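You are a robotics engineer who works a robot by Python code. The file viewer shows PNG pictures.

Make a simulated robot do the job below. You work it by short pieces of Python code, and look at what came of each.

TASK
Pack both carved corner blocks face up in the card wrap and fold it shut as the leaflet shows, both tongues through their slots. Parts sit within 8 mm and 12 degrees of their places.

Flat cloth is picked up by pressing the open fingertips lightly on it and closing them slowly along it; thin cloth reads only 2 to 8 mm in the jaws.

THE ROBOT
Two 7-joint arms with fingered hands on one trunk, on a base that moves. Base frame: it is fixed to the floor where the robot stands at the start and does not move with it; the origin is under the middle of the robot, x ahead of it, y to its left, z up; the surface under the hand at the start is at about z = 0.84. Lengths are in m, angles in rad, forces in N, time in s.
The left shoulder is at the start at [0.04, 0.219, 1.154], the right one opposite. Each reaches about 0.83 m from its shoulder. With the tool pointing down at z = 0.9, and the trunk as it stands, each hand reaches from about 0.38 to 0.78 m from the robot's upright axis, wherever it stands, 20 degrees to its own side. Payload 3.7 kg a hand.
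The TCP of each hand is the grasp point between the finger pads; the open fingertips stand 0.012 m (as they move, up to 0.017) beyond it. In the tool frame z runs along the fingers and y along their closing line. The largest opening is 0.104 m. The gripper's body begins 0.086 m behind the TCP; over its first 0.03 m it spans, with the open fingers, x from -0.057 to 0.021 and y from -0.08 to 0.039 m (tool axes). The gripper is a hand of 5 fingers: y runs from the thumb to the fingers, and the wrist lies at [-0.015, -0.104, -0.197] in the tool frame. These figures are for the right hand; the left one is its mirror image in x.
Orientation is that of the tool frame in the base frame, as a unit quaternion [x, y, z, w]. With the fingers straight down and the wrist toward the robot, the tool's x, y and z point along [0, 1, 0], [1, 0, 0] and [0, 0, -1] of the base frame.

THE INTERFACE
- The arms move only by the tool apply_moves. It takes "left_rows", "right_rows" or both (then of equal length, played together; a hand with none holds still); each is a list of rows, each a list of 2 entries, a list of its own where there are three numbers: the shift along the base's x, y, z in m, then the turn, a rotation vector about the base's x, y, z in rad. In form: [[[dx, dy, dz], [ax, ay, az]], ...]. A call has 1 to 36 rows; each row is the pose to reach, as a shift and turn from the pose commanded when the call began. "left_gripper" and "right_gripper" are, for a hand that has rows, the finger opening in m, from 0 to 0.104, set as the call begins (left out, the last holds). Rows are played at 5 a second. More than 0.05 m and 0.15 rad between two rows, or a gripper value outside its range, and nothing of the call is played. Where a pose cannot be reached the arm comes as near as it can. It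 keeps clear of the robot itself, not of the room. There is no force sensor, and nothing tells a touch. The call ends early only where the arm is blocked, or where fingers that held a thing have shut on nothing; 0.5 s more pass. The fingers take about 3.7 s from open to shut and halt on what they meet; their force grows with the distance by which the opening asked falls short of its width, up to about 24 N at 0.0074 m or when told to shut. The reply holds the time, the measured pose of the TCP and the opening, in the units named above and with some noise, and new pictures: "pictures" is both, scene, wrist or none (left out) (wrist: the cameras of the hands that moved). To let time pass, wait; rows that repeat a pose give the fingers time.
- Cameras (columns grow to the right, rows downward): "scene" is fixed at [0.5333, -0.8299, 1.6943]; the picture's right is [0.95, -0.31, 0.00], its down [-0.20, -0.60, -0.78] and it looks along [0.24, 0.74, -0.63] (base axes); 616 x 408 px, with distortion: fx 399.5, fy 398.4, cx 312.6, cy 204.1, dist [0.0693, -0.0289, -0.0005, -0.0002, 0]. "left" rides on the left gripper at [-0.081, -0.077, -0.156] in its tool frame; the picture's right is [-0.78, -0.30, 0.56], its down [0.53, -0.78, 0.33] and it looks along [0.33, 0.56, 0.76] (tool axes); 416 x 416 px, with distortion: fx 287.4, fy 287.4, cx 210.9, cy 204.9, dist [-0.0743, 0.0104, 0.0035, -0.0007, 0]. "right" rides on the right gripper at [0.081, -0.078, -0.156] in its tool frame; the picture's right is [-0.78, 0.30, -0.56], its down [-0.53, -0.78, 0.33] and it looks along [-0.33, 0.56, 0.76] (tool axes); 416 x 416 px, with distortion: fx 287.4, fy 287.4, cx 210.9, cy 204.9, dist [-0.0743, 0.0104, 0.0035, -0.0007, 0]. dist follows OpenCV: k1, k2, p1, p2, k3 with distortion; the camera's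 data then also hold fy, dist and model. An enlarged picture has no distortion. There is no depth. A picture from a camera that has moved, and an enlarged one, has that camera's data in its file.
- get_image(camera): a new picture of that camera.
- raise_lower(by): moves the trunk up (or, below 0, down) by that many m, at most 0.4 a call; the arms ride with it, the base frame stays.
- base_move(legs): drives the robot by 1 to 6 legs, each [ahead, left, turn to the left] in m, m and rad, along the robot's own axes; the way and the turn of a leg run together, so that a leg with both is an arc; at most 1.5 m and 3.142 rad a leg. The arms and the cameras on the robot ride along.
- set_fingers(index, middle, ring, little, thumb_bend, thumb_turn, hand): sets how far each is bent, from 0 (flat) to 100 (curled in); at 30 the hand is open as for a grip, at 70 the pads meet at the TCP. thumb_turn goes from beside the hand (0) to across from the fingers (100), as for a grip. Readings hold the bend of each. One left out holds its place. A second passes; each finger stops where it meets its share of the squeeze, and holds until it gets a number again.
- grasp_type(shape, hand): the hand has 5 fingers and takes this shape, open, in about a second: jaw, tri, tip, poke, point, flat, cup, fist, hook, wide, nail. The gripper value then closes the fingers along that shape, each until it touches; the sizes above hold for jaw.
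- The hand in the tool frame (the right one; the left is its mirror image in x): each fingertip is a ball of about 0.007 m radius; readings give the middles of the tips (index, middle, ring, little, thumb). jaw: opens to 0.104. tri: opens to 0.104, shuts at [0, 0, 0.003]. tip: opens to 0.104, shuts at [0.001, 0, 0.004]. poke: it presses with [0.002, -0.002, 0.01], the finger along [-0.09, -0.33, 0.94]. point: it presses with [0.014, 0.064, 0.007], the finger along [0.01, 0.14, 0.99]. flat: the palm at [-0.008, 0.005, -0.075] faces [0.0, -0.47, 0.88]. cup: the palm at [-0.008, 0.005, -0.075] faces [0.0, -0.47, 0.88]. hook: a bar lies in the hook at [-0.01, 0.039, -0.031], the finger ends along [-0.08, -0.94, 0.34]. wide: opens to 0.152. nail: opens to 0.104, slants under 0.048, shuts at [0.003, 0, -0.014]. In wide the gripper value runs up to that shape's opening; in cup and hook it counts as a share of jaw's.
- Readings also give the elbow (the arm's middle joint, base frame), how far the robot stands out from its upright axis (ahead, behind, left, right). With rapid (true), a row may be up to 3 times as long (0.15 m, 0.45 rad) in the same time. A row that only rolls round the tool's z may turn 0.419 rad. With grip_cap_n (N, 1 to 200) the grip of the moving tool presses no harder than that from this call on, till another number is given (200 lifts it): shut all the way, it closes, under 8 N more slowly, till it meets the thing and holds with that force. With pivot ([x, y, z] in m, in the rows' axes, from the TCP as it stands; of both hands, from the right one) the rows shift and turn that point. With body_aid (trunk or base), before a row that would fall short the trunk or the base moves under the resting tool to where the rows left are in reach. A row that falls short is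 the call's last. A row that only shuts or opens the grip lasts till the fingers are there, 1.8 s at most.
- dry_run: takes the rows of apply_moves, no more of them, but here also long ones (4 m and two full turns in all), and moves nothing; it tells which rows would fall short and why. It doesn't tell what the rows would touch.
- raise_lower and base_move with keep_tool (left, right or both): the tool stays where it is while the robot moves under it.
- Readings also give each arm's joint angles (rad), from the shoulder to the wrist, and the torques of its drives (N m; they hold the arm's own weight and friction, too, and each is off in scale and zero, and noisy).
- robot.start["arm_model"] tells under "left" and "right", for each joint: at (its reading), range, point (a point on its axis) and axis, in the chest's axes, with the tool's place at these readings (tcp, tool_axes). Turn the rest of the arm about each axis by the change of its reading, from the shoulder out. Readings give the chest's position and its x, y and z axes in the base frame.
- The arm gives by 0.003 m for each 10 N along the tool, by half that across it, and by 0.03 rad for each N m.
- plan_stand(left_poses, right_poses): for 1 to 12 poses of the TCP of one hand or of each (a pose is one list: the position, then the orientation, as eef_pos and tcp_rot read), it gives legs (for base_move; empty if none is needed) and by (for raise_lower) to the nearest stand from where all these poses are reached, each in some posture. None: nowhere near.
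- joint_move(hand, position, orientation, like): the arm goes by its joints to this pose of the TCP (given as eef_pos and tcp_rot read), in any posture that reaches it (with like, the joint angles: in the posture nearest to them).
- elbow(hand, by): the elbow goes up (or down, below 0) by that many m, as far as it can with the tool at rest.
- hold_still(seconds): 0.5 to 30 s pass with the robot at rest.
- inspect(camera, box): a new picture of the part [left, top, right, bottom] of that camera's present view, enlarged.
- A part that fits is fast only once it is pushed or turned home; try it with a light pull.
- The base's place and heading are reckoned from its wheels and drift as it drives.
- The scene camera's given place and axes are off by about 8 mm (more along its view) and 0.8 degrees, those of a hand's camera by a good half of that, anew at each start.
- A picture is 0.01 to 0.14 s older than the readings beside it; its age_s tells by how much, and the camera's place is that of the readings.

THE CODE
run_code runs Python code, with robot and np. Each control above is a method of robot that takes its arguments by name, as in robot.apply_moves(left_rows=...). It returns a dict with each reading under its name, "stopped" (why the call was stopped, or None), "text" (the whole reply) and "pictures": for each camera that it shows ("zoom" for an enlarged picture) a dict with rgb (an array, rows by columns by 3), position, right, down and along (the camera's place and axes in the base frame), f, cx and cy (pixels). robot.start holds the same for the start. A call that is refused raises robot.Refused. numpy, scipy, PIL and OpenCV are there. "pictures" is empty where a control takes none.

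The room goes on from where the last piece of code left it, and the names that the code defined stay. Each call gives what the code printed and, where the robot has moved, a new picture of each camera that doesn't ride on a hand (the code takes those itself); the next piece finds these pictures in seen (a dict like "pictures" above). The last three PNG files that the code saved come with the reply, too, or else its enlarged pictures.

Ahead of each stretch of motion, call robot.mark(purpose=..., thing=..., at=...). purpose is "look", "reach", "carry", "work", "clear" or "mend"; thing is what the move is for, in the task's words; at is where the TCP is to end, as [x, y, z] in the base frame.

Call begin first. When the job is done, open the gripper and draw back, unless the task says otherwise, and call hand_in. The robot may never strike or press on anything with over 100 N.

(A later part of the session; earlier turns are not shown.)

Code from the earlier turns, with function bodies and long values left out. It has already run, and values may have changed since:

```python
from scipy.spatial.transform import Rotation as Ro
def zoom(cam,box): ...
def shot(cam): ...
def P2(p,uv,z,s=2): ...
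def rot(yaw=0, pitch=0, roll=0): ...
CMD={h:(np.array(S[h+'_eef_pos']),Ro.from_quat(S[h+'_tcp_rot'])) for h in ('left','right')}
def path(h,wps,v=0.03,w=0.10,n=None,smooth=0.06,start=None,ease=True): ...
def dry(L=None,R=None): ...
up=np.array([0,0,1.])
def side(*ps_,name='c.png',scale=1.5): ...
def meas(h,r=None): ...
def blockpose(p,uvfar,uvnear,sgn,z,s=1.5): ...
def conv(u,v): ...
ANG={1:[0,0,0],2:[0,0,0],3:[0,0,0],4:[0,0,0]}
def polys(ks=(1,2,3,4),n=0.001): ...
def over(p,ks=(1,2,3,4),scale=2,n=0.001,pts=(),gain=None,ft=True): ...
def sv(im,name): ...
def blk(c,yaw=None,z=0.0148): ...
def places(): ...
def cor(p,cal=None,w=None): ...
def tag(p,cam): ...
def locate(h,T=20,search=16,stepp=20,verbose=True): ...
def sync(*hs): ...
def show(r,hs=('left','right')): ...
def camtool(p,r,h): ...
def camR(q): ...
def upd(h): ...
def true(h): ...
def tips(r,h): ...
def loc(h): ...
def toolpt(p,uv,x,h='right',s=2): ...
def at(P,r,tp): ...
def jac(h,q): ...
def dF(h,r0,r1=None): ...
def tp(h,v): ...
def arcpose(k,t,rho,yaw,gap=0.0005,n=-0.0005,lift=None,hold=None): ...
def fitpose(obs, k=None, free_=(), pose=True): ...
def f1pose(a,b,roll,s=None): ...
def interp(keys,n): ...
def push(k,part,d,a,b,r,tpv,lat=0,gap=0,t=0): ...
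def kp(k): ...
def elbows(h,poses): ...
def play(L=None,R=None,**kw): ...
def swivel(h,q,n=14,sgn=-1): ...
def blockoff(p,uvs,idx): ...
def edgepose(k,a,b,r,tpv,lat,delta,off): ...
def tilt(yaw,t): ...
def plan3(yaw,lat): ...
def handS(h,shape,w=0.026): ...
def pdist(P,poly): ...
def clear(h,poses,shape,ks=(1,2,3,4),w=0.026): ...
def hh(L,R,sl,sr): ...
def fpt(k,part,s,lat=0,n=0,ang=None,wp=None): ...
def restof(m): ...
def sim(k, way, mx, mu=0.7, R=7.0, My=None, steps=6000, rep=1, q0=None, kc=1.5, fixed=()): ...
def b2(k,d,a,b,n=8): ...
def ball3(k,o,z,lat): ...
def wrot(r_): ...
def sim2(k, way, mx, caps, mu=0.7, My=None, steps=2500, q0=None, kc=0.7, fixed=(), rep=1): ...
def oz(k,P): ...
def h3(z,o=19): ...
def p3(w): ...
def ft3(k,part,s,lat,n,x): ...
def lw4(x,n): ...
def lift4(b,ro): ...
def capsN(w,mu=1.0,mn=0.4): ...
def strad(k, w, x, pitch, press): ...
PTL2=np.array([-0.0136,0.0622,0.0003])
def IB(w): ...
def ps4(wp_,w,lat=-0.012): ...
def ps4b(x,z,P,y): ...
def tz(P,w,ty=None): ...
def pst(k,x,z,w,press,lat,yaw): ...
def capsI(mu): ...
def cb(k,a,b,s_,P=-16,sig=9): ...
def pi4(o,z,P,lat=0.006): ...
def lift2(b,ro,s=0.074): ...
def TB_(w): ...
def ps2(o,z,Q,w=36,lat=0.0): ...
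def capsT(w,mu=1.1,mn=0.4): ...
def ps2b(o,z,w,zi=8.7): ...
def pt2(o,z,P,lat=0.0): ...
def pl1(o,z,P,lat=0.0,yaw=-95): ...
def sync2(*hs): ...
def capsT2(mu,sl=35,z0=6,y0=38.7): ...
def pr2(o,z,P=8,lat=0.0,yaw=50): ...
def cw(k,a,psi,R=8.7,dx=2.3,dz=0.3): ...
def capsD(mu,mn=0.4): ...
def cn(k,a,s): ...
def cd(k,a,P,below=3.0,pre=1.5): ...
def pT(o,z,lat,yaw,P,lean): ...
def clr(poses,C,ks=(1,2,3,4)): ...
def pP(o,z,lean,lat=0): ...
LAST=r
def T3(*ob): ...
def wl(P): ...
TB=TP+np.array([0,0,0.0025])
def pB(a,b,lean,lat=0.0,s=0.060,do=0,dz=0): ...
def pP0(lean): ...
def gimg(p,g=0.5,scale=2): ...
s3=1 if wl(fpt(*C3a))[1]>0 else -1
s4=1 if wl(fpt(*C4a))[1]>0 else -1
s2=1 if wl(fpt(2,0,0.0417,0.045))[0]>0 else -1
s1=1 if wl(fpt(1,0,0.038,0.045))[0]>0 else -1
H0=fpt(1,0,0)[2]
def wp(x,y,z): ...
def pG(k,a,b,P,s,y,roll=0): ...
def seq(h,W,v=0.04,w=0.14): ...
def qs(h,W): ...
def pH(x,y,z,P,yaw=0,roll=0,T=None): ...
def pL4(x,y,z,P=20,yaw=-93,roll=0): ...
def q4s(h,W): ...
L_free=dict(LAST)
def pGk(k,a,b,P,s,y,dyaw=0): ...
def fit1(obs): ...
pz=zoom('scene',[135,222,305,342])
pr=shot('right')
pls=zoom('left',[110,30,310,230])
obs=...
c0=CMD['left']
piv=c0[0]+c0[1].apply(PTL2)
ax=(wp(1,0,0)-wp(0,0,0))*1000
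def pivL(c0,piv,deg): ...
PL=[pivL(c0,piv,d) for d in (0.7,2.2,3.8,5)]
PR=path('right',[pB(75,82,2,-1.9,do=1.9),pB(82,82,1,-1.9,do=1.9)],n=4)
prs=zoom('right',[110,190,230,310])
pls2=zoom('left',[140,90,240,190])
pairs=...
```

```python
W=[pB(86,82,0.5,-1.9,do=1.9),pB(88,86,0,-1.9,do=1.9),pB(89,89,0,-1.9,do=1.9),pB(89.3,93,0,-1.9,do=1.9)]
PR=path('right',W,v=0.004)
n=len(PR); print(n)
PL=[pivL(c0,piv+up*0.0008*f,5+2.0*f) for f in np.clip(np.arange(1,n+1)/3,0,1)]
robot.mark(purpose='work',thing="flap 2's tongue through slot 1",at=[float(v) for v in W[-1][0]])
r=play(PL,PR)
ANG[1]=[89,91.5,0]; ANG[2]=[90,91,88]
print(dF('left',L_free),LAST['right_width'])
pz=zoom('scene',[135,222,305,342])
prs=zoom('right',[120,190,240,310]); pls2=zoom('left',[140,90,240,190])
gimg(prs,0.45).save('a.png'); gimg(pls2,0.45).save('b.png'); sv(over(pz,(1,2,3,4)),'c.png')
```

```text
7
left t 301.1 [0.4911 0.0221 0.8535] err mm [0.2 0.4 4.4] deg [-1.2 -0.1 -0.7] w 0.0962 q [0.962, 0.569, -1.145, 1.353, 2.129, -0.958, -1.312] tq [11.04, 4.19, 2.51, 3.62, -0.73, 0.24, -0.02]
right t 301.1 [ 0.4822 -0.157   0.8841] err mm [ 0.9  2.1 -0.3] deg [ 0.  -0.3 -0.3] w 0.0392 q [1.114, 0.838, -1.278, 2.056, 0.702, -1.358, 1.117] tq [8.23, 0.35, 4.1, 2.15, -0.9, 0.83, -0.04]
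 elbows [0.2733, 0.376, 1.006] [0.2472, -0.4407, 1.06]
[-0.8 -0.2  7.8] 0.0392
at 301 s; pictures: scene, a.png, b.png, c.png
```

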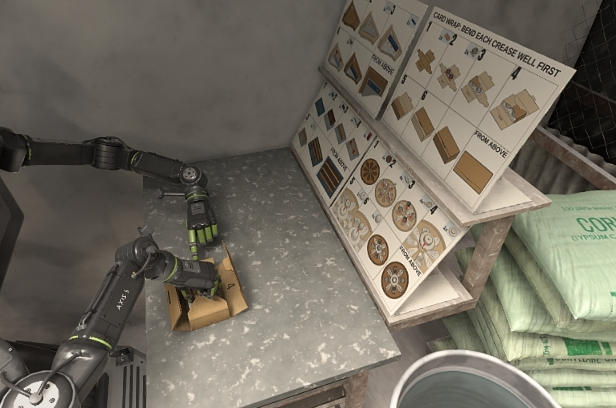

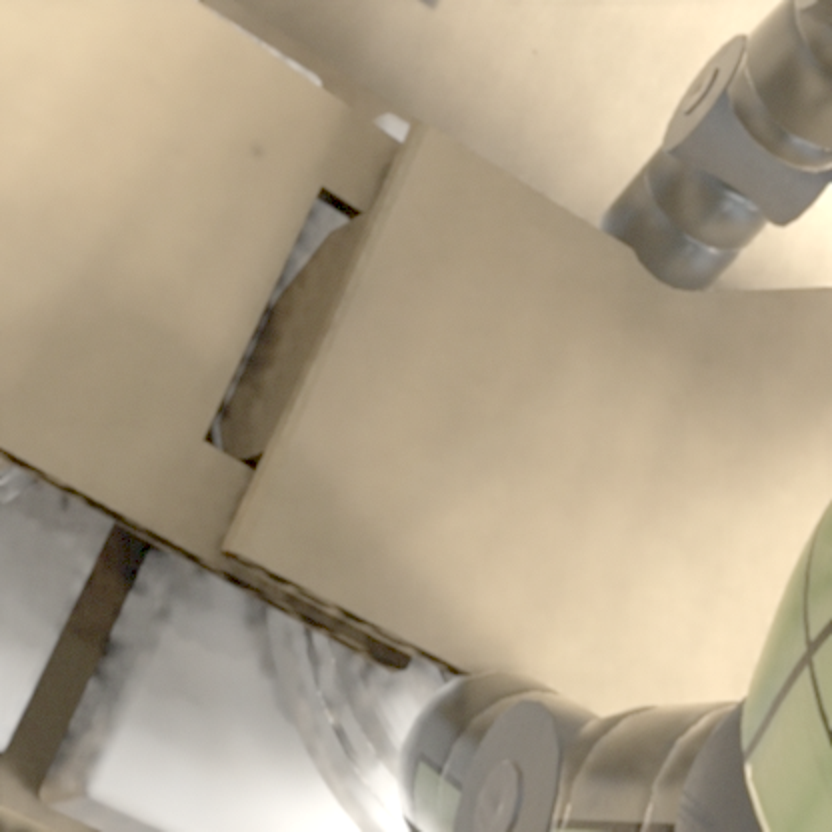

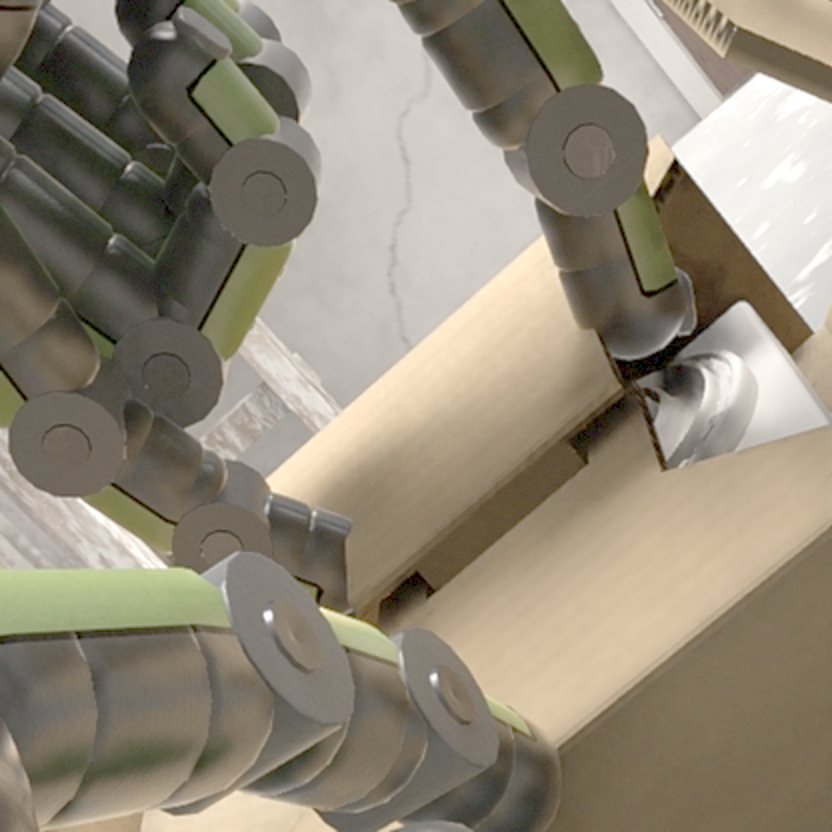

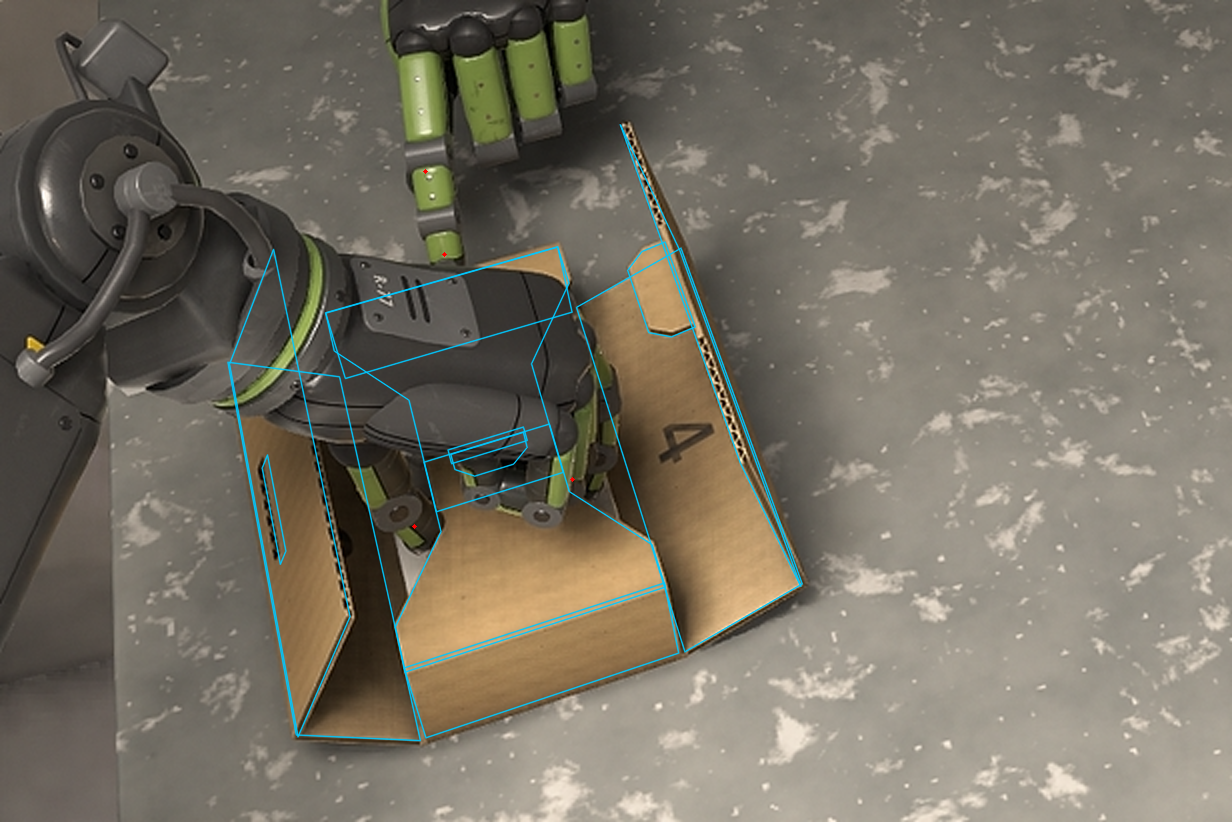

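```python
print('slot -x',wl(T3((prs,204,439),(pls2,588,463))),'slot +x',wl(T3((prs,323,187),(pls2,428,600))),'root underside -x',wl(T3((prs,226,557),(pls2,624,392))),'tip1',wl(T3((prs,411,656),(pls2,634,380))))
cr=CMD['right']
r=play(None,[(cr[0]-up*d,cr[1]) for d in (0.0008,0.0016,0.002)])
prs=zoom('right',[120,190,240,310]); pls2=zoom('left',[140,90,240,190])
gimg(prs,0.45).save('a.png'); gimg(pls2,0.45).save('b.png')
```

```text
slot -x [-13.8   5.6  35.5] slot +x [13.9  5.3 35.3] root underside -x [-22.8   0.2  38.1] tip1 [-22.2 -21.2  33.2]
right t 302.1 [ 0.4816 -0.1578  0.8822] err mm [ 0.3  1.3 -0.2] deg [ 0.2 -0.5 -0.3] w 0.0392 q [1.11, 0.838, -1.278, 2.058, 0.695, -1.354, 1.119] tq [7.66, 0.93, 3.78, 2.64, -0.5, 0.6, -0.05]
 elbows [0.2733, 0.376, 1.006] [0.2409, -0.4389, 1.0619]
at 302 s; pictures: scene, a.png, b.png
```

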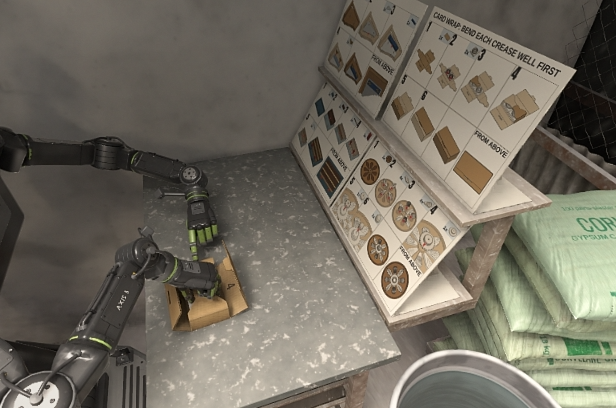

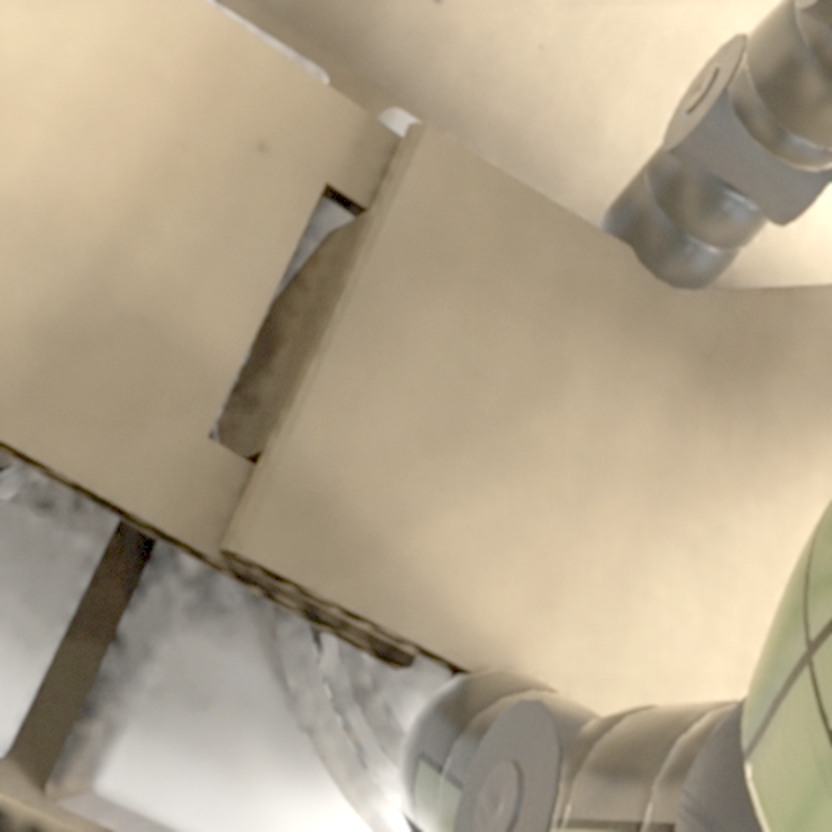

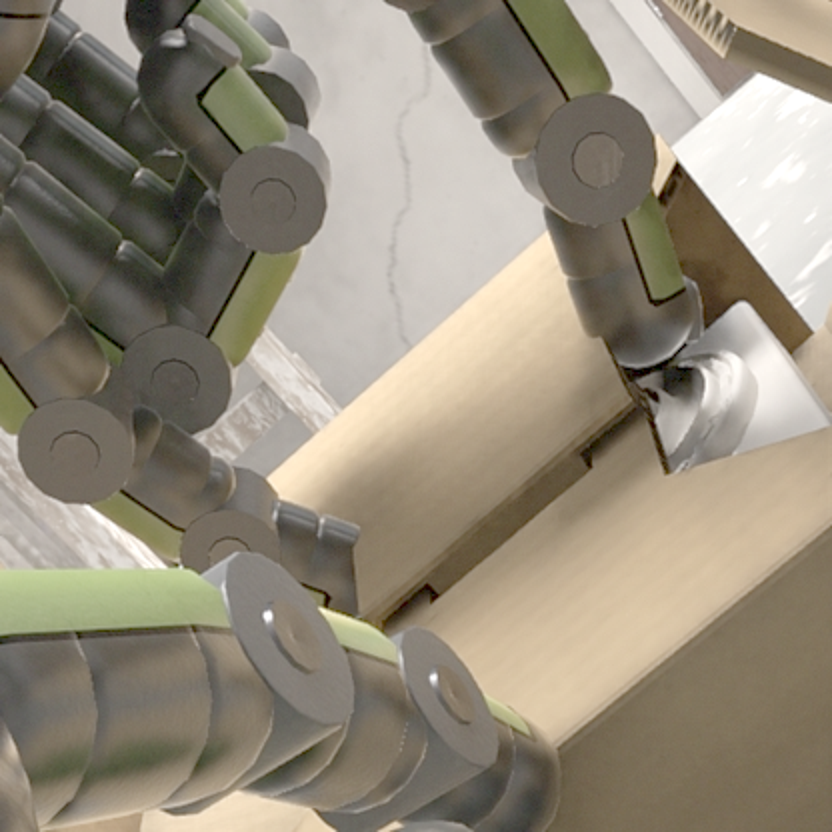

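```python
def pL4(x,y,z,P=17,yaw=-92,roll=0): return at(wp(x,y,z),wrot(rot(yaw,P,roll)),PTL2)
WL=[pL4(5,99,50,26,-96),pL4(20,116,56,24,-95)]
robot.mark(purpose='clear',thing='flaps 1 and 2 of the card wrap',at=[float(v) for v in WL[-1][0]])
r=play(path('left',WL,n=5),None)
cr=CMD['right']
WL2=[pL4(100,116,45,18,-92),pL4(116,95,38)]
PL=path('left',WL2,v=0.025)
r=play(PL,[cr]*len(PL),rg=0.054,grip_cap_n=24)
pz=zoom('scene',[135,222,305,342])
prs=zoom('right',[120,190,240,310]); pl=shot('left')
gimg(prs,0.45).save('a.png'); sv(over(pl,(1,2,3,4)),'b.png'); sv(over(pz,(1,2,3,4)),'c.png')
```

```text
left t 303.4 [0.5038 0.0473 0.8716] err mm [-0.7  0.7  1. ] deg [-0.3 -0.2 -0.6] w 0.0962 q [1.031, 0.604, -1.154, 1.351, 2.094, -1.011, -1.236] tq [13.13, 3.59, 5.36, 5.22, 0.88, 0.28, 0.13]
 elbows [0.2769, 0.3832, 1.0234] [0.2409, -0.4389, 1.0619]
left t 305.1 [0.5989 0.0375 0.8606] err mm [0.1 0.5 0.9] deg [ 0.  -0.  -0.6] w 0.0962 q [1.208, 0.291, -1.194, 0.756, 2.051, -1.162, -1.356] tq [16.58, 2.03, 3.69, 5.08, 0.8, 0.24, 0.16]
right t 305.1 [ 0.4816 -0.1579  0.8817] err mm [ 0.3  1.2 -0.7] deg [ 0.2 -0.3 -0.1] w 0.0562 q [1.11, 0.84, -1.278, 2.063, 0.695, -1.358, 1.121] tq [8.06, 1.19, 3.99, 2.32, -0.61, 0.62, -0.07]
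 elbows [0.3304, 0.2937, 1.0508] [0.2409, -0.4389, 1.0619]
at 305 s; pictures: scene, a.png, b.png, c.png
```

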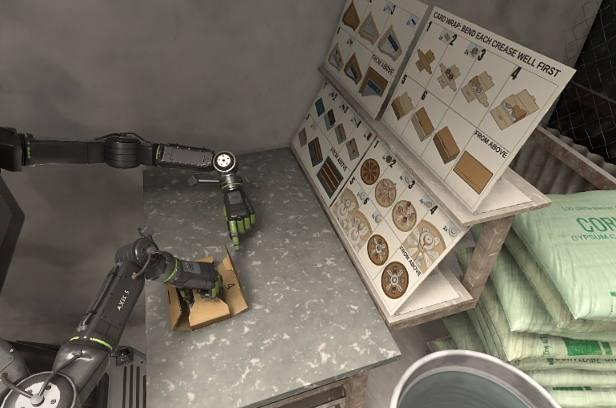

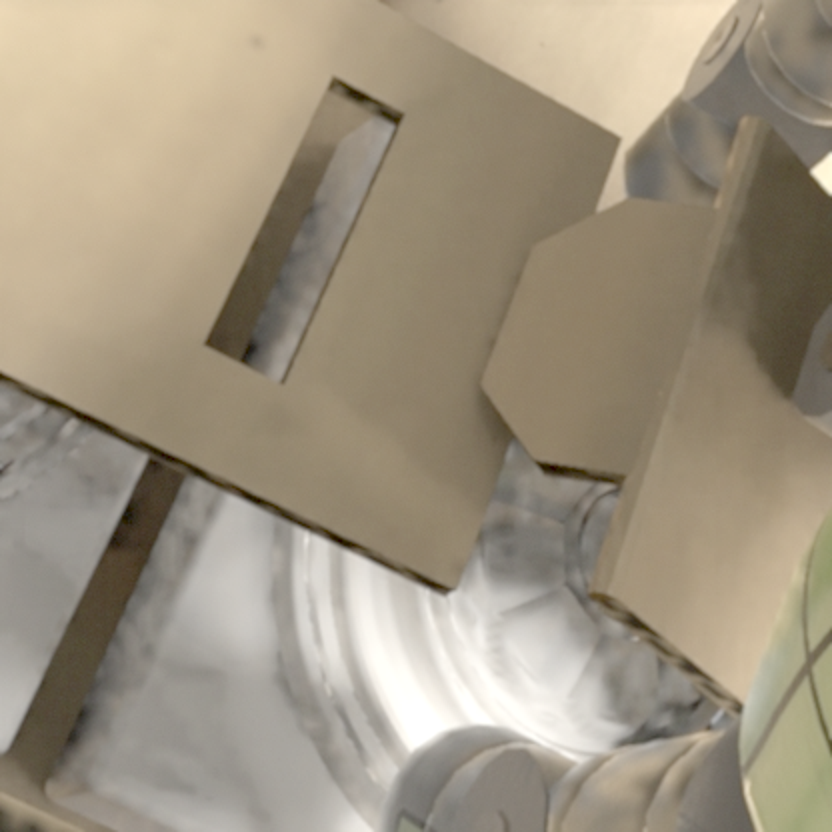

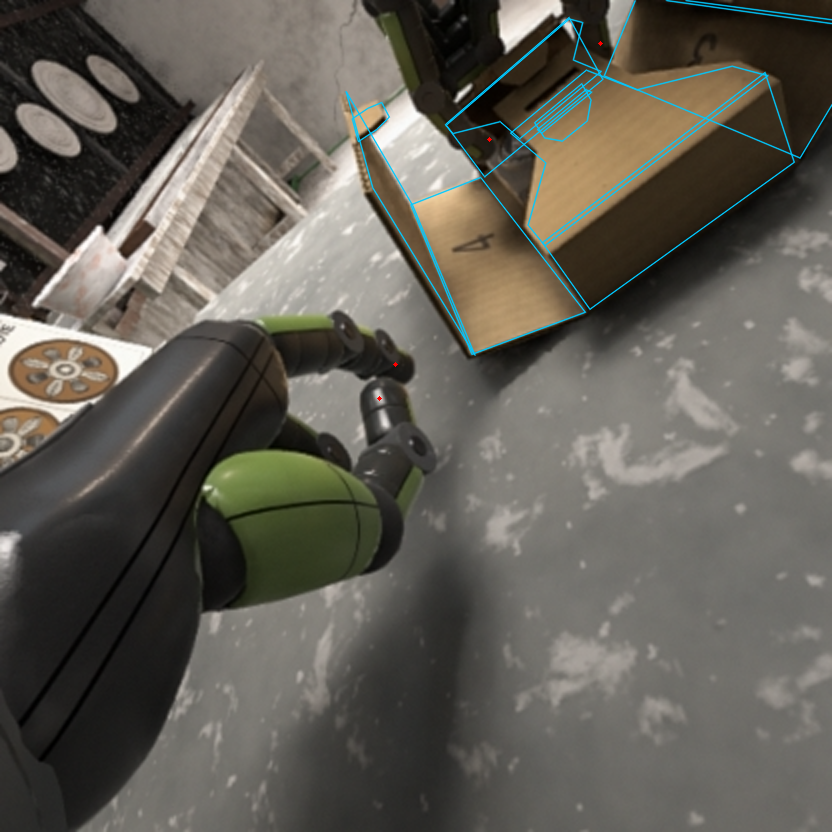

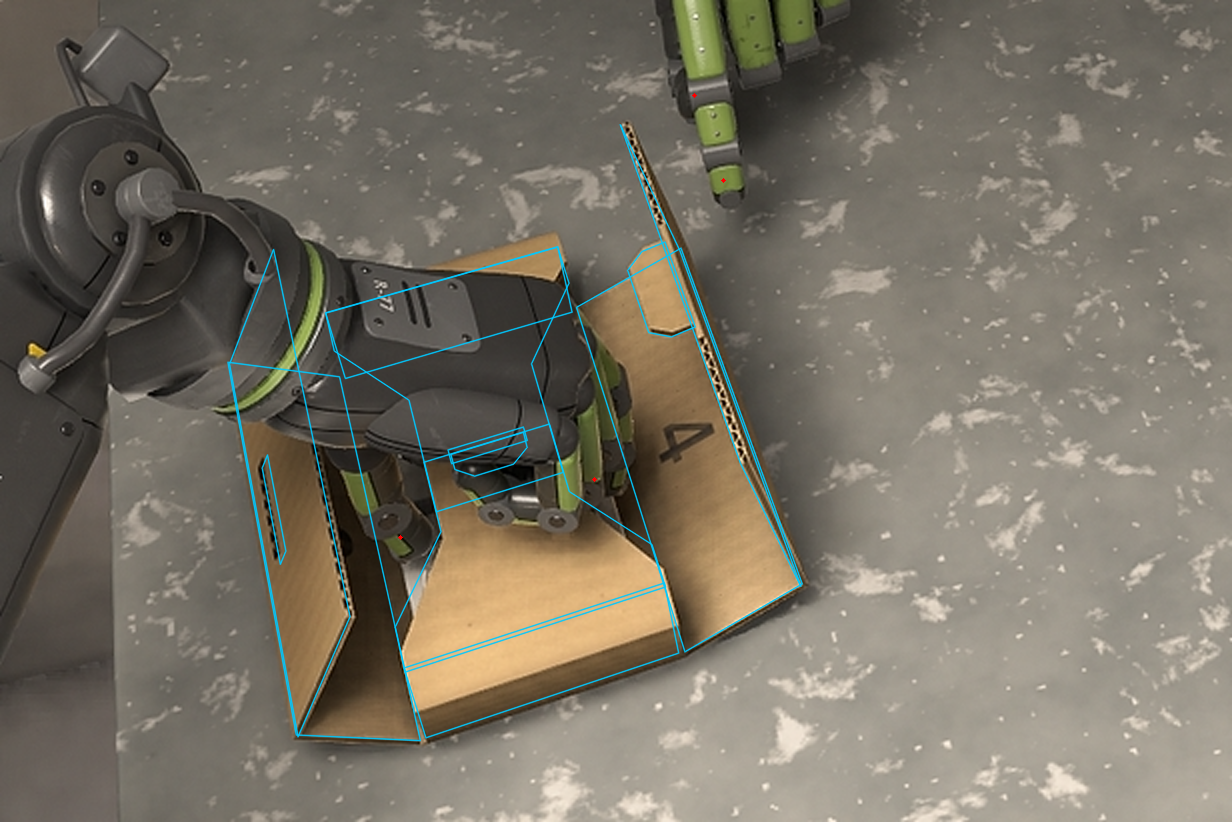

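```python
pr=shot('right'); pls=zoom('left',[180,0,400,200]) if False else zoom('left',[190,0,400,210])
gimg(pr,0.55).save('a.png'); gimg(pls,0.45).save('b.png'); gimg(pz,0.7).save('c.png')
```

```text
at 305 s; pictures: a.png, b.png, c.png
```

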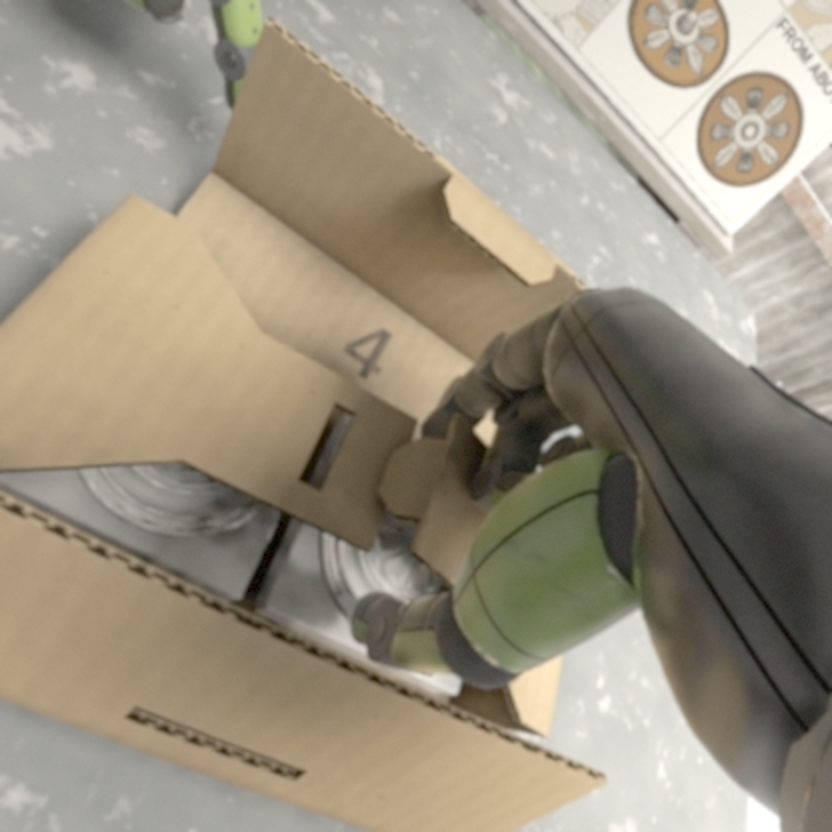

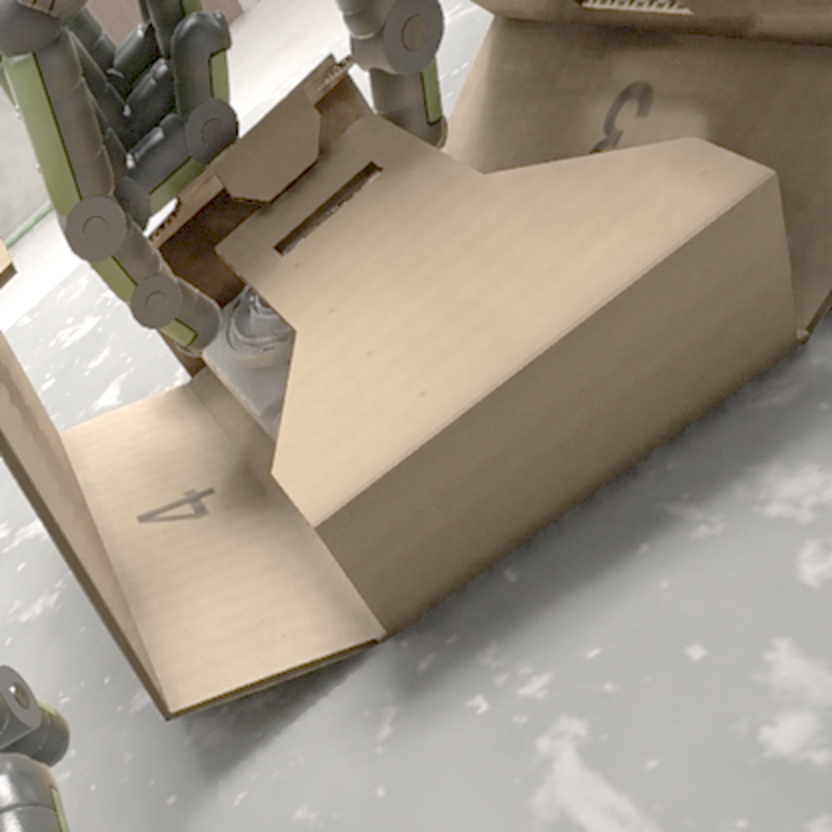

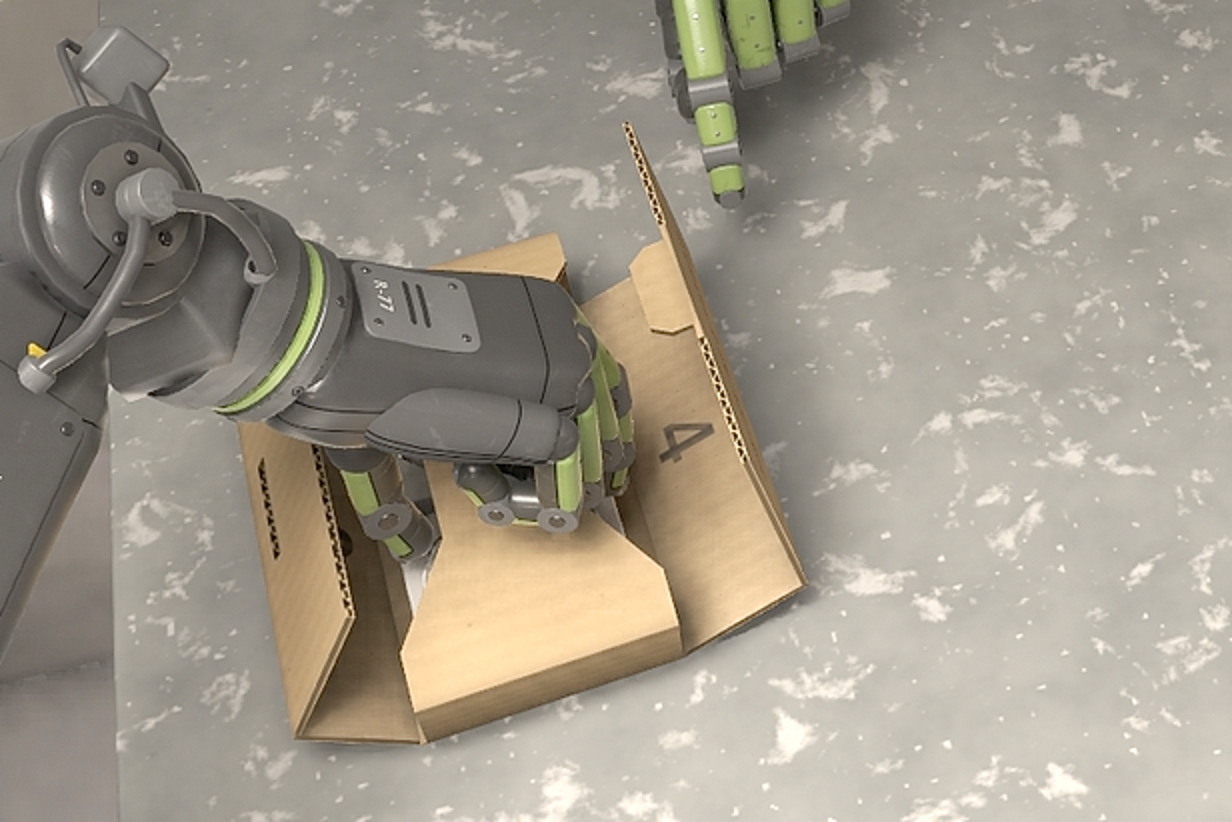

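```python
fit1([(pz,(555,232),(1,0,0.0387,s1*0.045,-0.0007)),(pr,(133,194),(1,0,0.0387,s1*0.045,-0.0007)),(pls,(315,527),(1,0,0.0387,s1*0.045,-0.0007)),(pls,(776,173),(1,0,0.0387,-s1*0.045,-0.0007)),(prs,(205,343),(1,1,0.0842,-s1*0.0139,-0.001)),(prs,(334,77),(1,1,0.0842,s1*0.0139,-0.001)),(pls,(282,257),(1,1,0.0842,s1*0.0139,-0.001)),(pls,(385,169),(1,1,0.0842,-s1*0.0139,-0.001))])
print('tip1',wl(fpt(1,1,0.1105)),wl(T3((prs,620,137),(pls,216,247))))
fitpose([(pz,(679,624),(2,0,0.0424,s2*0.045,-0.0007)),(pz,(414,711),(2,0,0.0424,-s2*0.045,-0.0007)),(prs,(752,117),(2,1,0.0892,s2*0.023,-0.0005)),(prs,(592,592),(2,1,0.0892,-s2*0.023,-0.0005)),(pls,(331,54),(2,1,0.0892,-s2*0.023,-0.0005))],2,(0,1),pose=False)
print('root',wl(fpt(2,1,0.0887)),'tongue',wl(fpt(2,2,0.016)),wl(T3((prs,532,245),(pls,271,202))),wl(T3((prs,481,386),(pls,318,161))),wl(T3((prs,630,198),(pls,232,194))))
print([wl(t) for t in tips(LAST,'right')])
```

```text
WP [ 0.4805 -0.1276  4.8029] ang [76.8 95.6  0. ] res [-1.1 -0.6  1.1 -0.6  1.2 -0.4  1.5 -1.   1.7 -0.7  1.5 -0.7  1.9  0.1  1.5 -0.1]
slot [ 0.  13.7 48.1] [-0.   6.9 49. ]
tip1 [ -0.  -12.4  51.5] [ 22.8 -12.   53. ]
WP [ 0.4805 -0.1276  4.8029] ang [69.4 93.5 88. ] res [-0.9 -0.3 -0.2 -0.2  1.  -0.4  1.8 -0.9  2.5  0.9]
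root [ -0.  -18.3  65.1] tongue [ -0.  -13.1  49.9] [ 7.  -7.1 53.9] [-6.9 -7.6 53.5] [ 13.  -11.8  60.2]
[array([ 32.8, -30.1,  37.8]), array([ -4.7, -39.1,  87.8]), array([ -8.1, -56.1,  97.4]), array([ -9.6, -66.6, 103.7]), array([-36.8, -30.2,  38.8])]
at 305 s; pictures: none, as the robot has not moved
```

```python
lt=s1*0.003
WL=[pL4(100,118,48,19,-92),pL4(20,122,54,24,-95),pl1(17,50,25,lt),pl1(15,43,25,lt)]
PL=path('left',WL,v=0.028)
robot.mark(purpose='mend',thing='flap 1 of the card wrap (hold it shut again)',at=[float(v) for v in pl1(4.5,38,25,lt)[0]])
PL=PL+[pl1(14.5,40.5,25,lt),pl1(13,38.5,25,lt),pl1(10,38,25,lt),pl1(6.5,38,25,lt),pl1(4.5,38,25,lt)]
r=play(PL,None)
print(dF('left',L_free),oz(1,np.array(tips(LAST,'left'))[0]))
ANG[1]=[92,89,0]
pz=zoom('scene',[135,222,305,342]); pr=shot('right'); pls=zoom('left',[120,70,260,210])
sv(over(pz,(1,2,3,4)),'a.png'); sv(over(pr,(1,2)),'b.png'); gimg(pls,0.45).save('c.png')
```

```text
left t 308.0 [0.4902 0.0225 0.8528] err mm [0.7 0.7 1.2] deg [-0.5 -0.2 -0.6] w 0.0 q [0.997, 0.578, -1.183, 1.386, 2.086, -0.935, -1.236] tq [12.0, 2.96, 4.01, 4.18, 0.08, 0.18, 0.04]
 elbows [0.2712, 0.376, 1.0094] [0.2409, -0.4389, 1.0619]
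[0.1 0.5 4.1] [ 4.3 40.9  2.6]
at 308 s; pictures: scene, a.png, b.png, c.png
```

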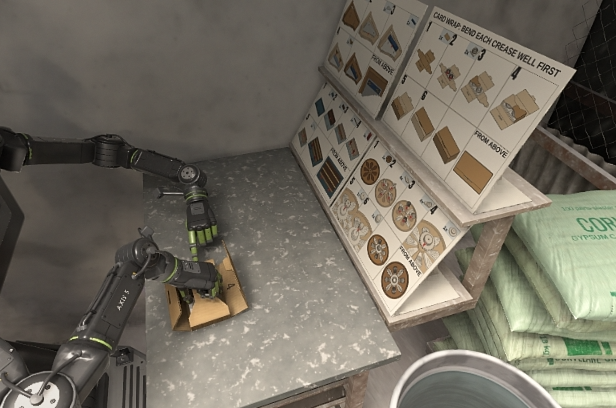

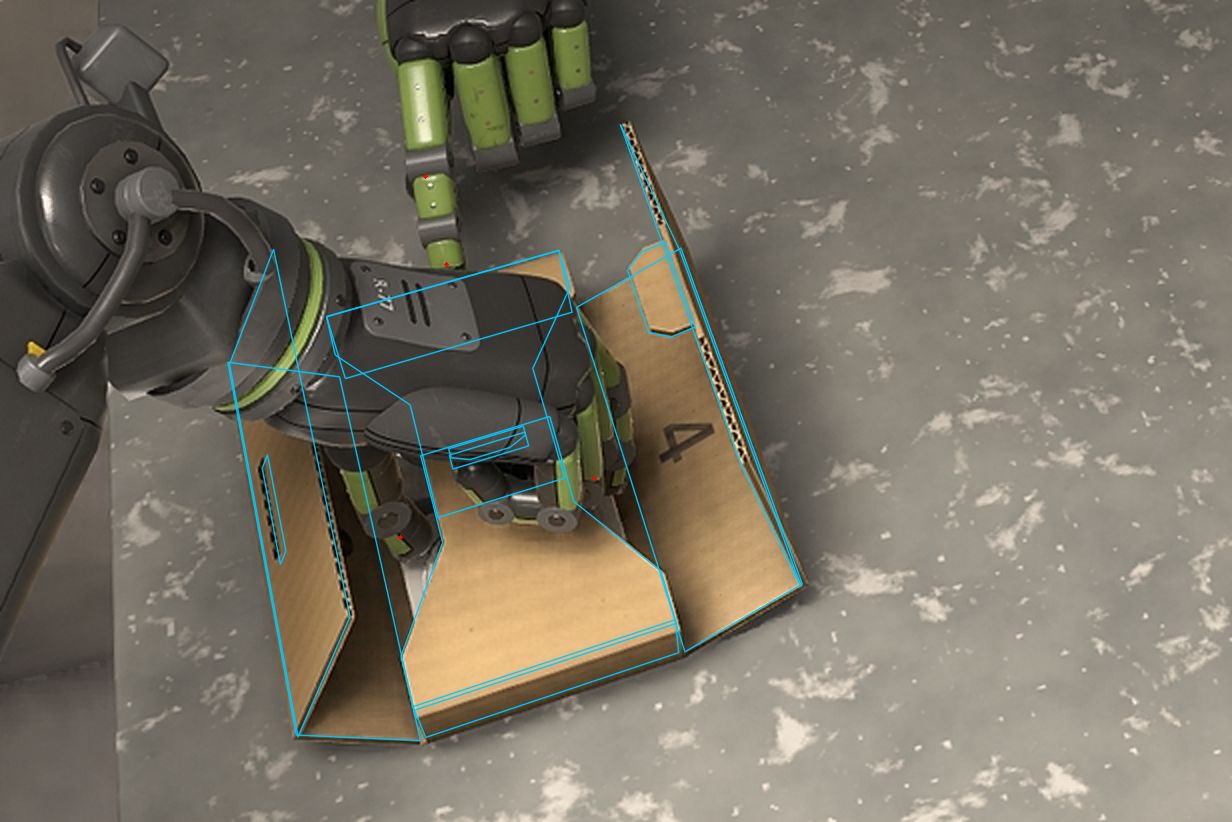

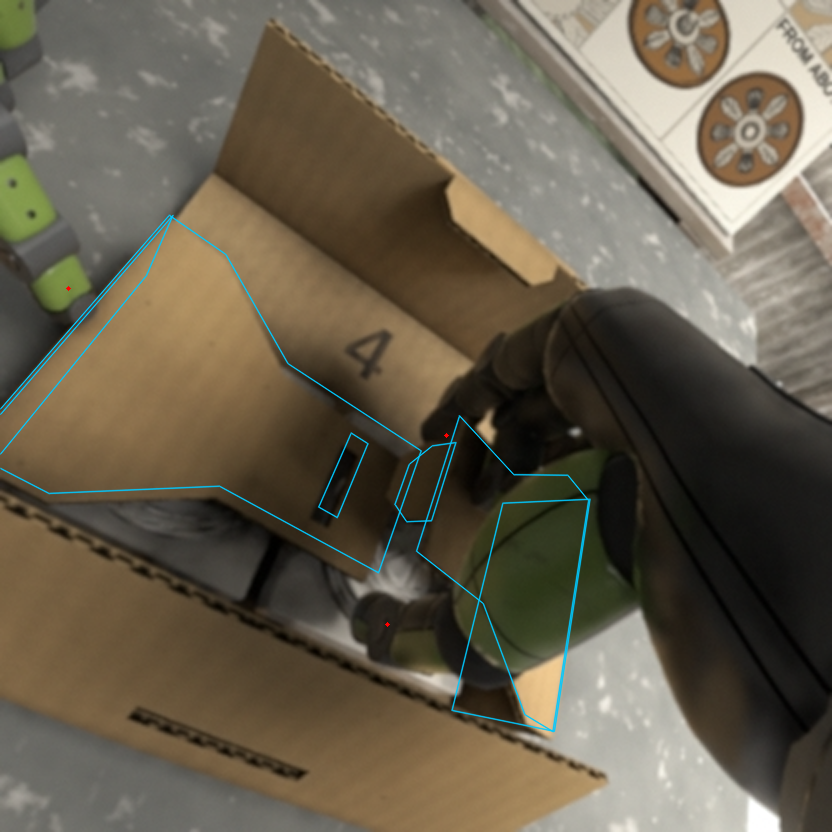

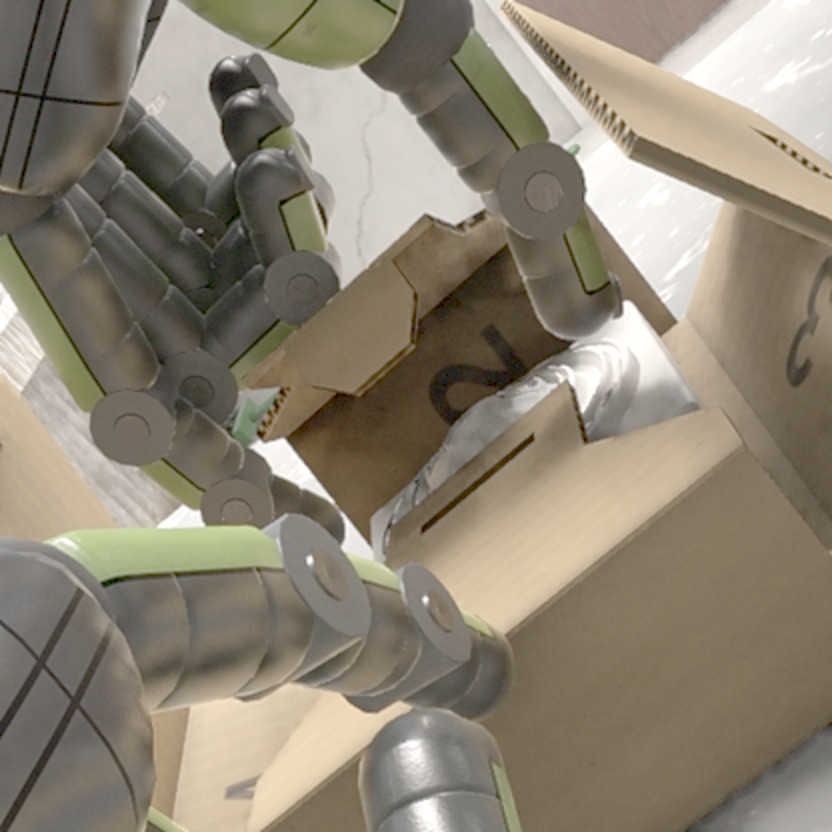

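```python
sync2('right')
pg=pB(53,77.5,5,-0.5,s=0.062)
PR=path('right',[pB(68,88,2,-1,do=-8,dz=-4),pg],v=0.014)
c0=CMD['left']; piv=c0[0]+c0[1].apply(PTL2)
PL=[pivL(c0,piv,2.5*f) for f in np.linspace(0,1,len(PR)+1)[1:]]
robot.mark(purpose='mend',thing='flap 2 of the card wrap (lift it clear and take it again)',at=[float(v) for v in pg[0]])
r=play(PL,PR)
ANG[2]=[53,77.5,88]
print(dF('left',L_free))
pz=zoom('scene',[135,222,305,342]); prs=zoom('right',[70,180,250,360]); pls=zoom('left',[120,50,260,190])
sv(over(pz,(1,2,3,4)),'a.png'); gimg(prs,0.45).save('b.png'); gimg(pls,0.45).save('c.png')
```

```text
left t 309.7 [0.4908 0.0203 0.8511] err mm [ 1.2 -0.3  1.9] deg [-0.5 -0.3 -0.7] w 0.0 q [0.962, 0.571, -1.15, 1.365, 2.121, -0.941, -1.293] tq [11.2, 3.46, 3.14, 4.03, -0.23, 0.07, 0.01]
right t 309.7 [ 0.4869 -0.2023  0.9261] err mm [ 0.7 -0.7  0.7] deg [-0.2  0.4 -0.1] w 0.0549 q [1.173, 1.002, -1.194, 2.056, 0.925, -1.26, 0.993] tq [8.04, 0.95, 4.24, 1.55, -0.67, 0.55, -0.04]
 elbows [0.2719, 0.3772, 1.003] [0.217, -0.4786, 1.0945]
[0.4 0.3 5.9]
at 310 s; pictures: scene, a.png, b.png, c.png
```

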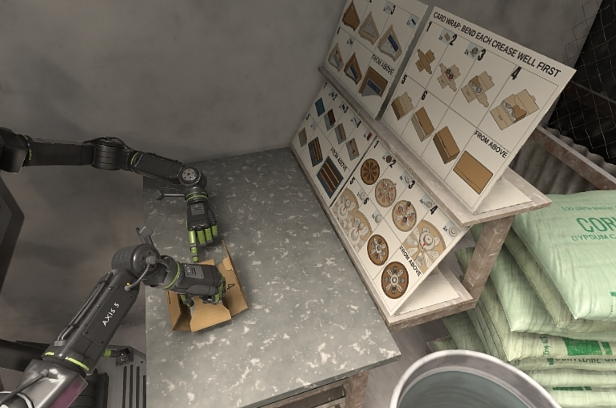

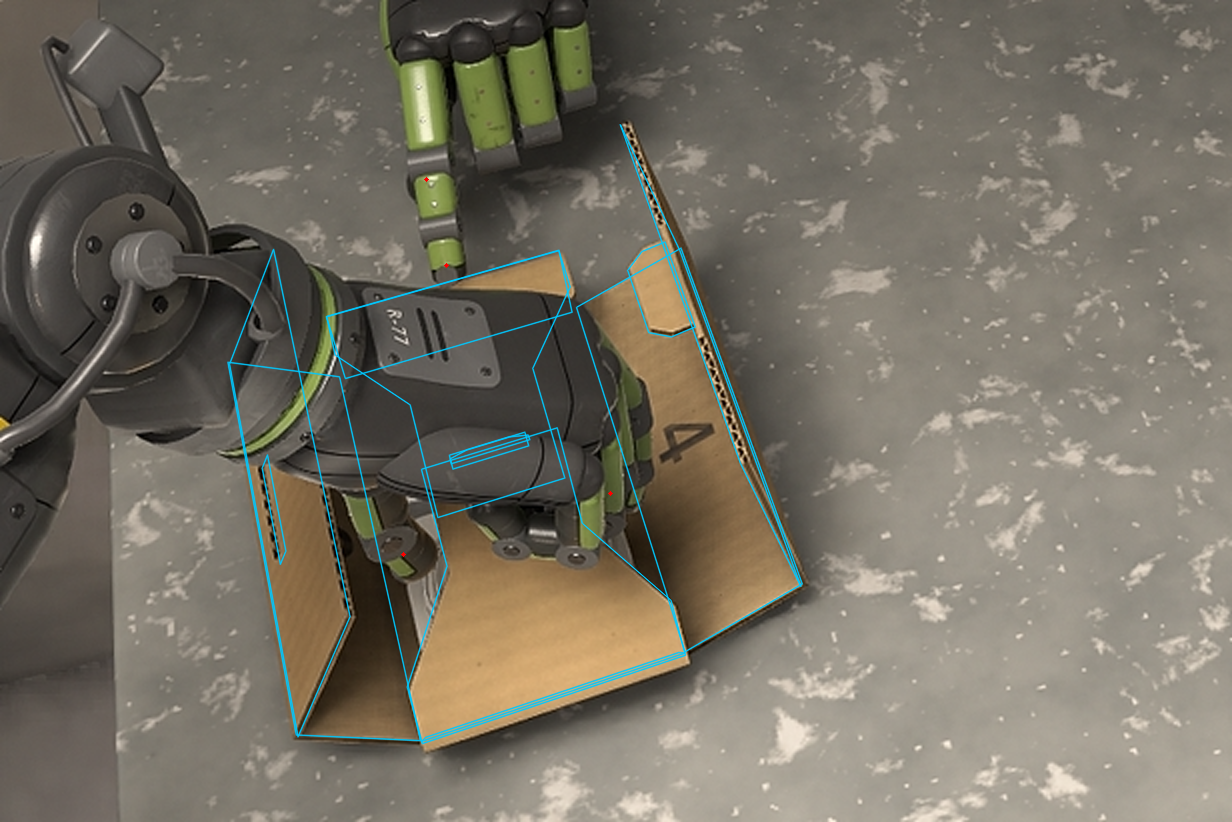

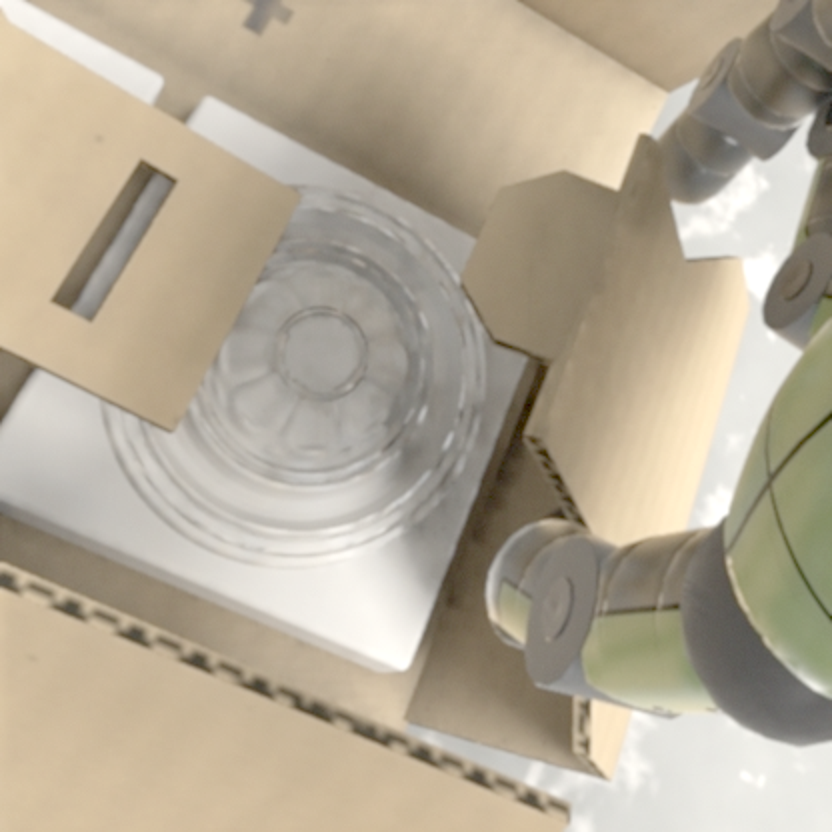

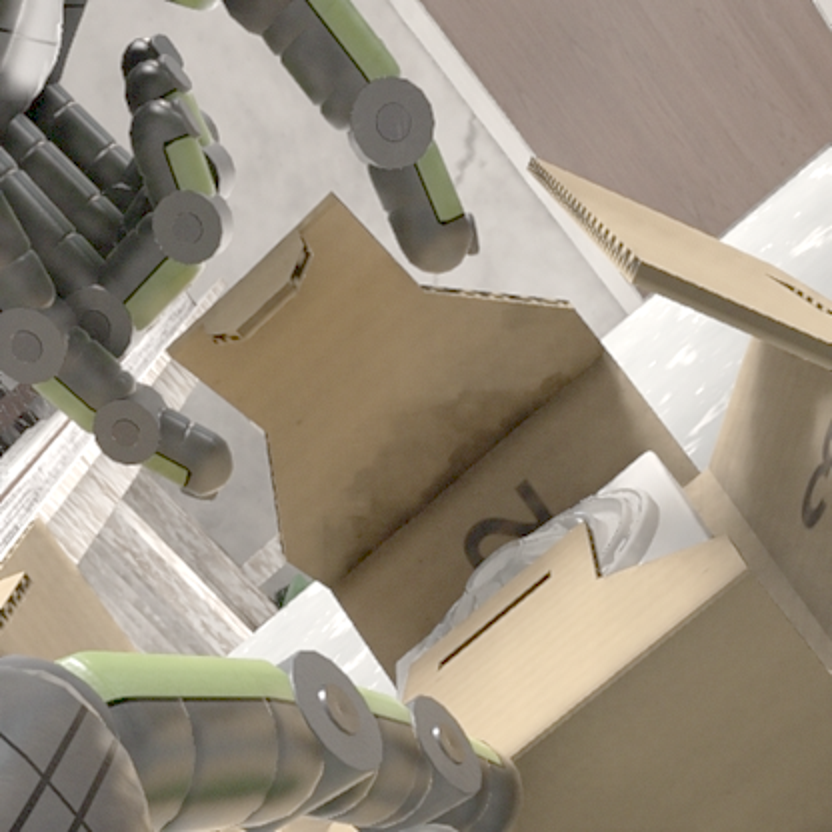

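```python
fitpose([(pz,(690,663),(2,0,0.0424,s2*0.045,-0.0007)),(pz,(425,750),(2,0,0.0424,-s2*0.045,-0.0007)),(prs,(647,134),(2,1,0.0892,s2*0.023,-0.0005)),(prs,(525,434),(2,1,0.0892,-s2*0.023,-0.0005)),(pls,(332,191),(2,1,0.0892,-s2*0.023,-0.0005)),(prs,(611,780),(2,0,0.0424,-s2*0.045,-0.0007)),
(prs,(500,189),(2,2,0.016,s2*0.0072,-0.001)),(prs,(460,279),(2,2,0.016,-s2*0.0072,-0.001)),(pls,(238,333),(2,2,0.016,s2*0.0072,-0.001)),(pls,(292,280),(2,2,0.016,-s2*0.0072,-0.001))],2,(0,1,2),pose=False)
pairs={'tongue tip +x':((500,189),(238,333)),'tongue tip -x':((460,279),(292,280)),'root -x':((525,434),(332,191)),'neck +x':((685,260),(265,430)),
'slot near +x':((143,158),(441,670)),'slot near -x':((51,299),(551,579)),'tip -x':((173,431),(585,520)),'index':((693,165),(203,464)),'thumb':((548,582),(434,236)),'block':((405,672),(651,450))}
for k,(a,b) in pairs.items(): P=T3((prs,*a),(pls,*b)); print(k,wl(P),oz(2,P))
print('model root',oz(2,fpt(2,1,0.0892,0,-0.0005)),'neck',oz(2,fpt(2,1,0.0547,0,-0.001)),'pinch',oz(2,fpt(2,1,0.062)),'cmd',oz(2,CMD['right'][0]+CMD['right'][1].apply(TB)))
```

```text
WP [ 0.4805 -0.1276  4.8029] ang [51.7 77.5 67.1] res [-1.2 -1.  -0.7 -0.4  0.7 -0.5  1.9 -0.2  2.   1.8  0.4 -1.   0.5 -1.5  0.5 -1.1  0.3  0.3  0.4  0.7]
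tongue tip +x [  6.4 -42.7  97.9] [-45.8  97.9   6.4]
tongue tip -x [ -8.  -42.5  98.4] [-46.   98.4  -8. ]
root -x [-23.8 -55.8 104.4] [-32.7 104.4 -23.8]
neck +x [ 22.6 -79.9  77.4] [-8.6 77.4 22.6]
slot near +x [13.2 -0.3 32.8] [-88.2  32.8  13.2]
slot near -x [-13.9   0.1  32.9] [-88.6  32.9 -13.9]
tip -x [-23.4 -25.9  30.3] [-62.6  30.3 -23.4]
index [ 36.7 -74.3  81.3] [-14.2  81.3  36.7]
thumb [-32.8 -72.8  84.1] [-15.7  84.1 -32.8]
block [-40.2 -79.7  18.3] [ -8.8  18.3 -40.2]
model root [-30.2 102.2  -0. ] neck [-8.  75.8 -0. ] pinch [-13.4  80.8   0. ] cmd [-15.2  80.4  -0.5]
at 310 s; pictures: none, as the robot has not moved
```

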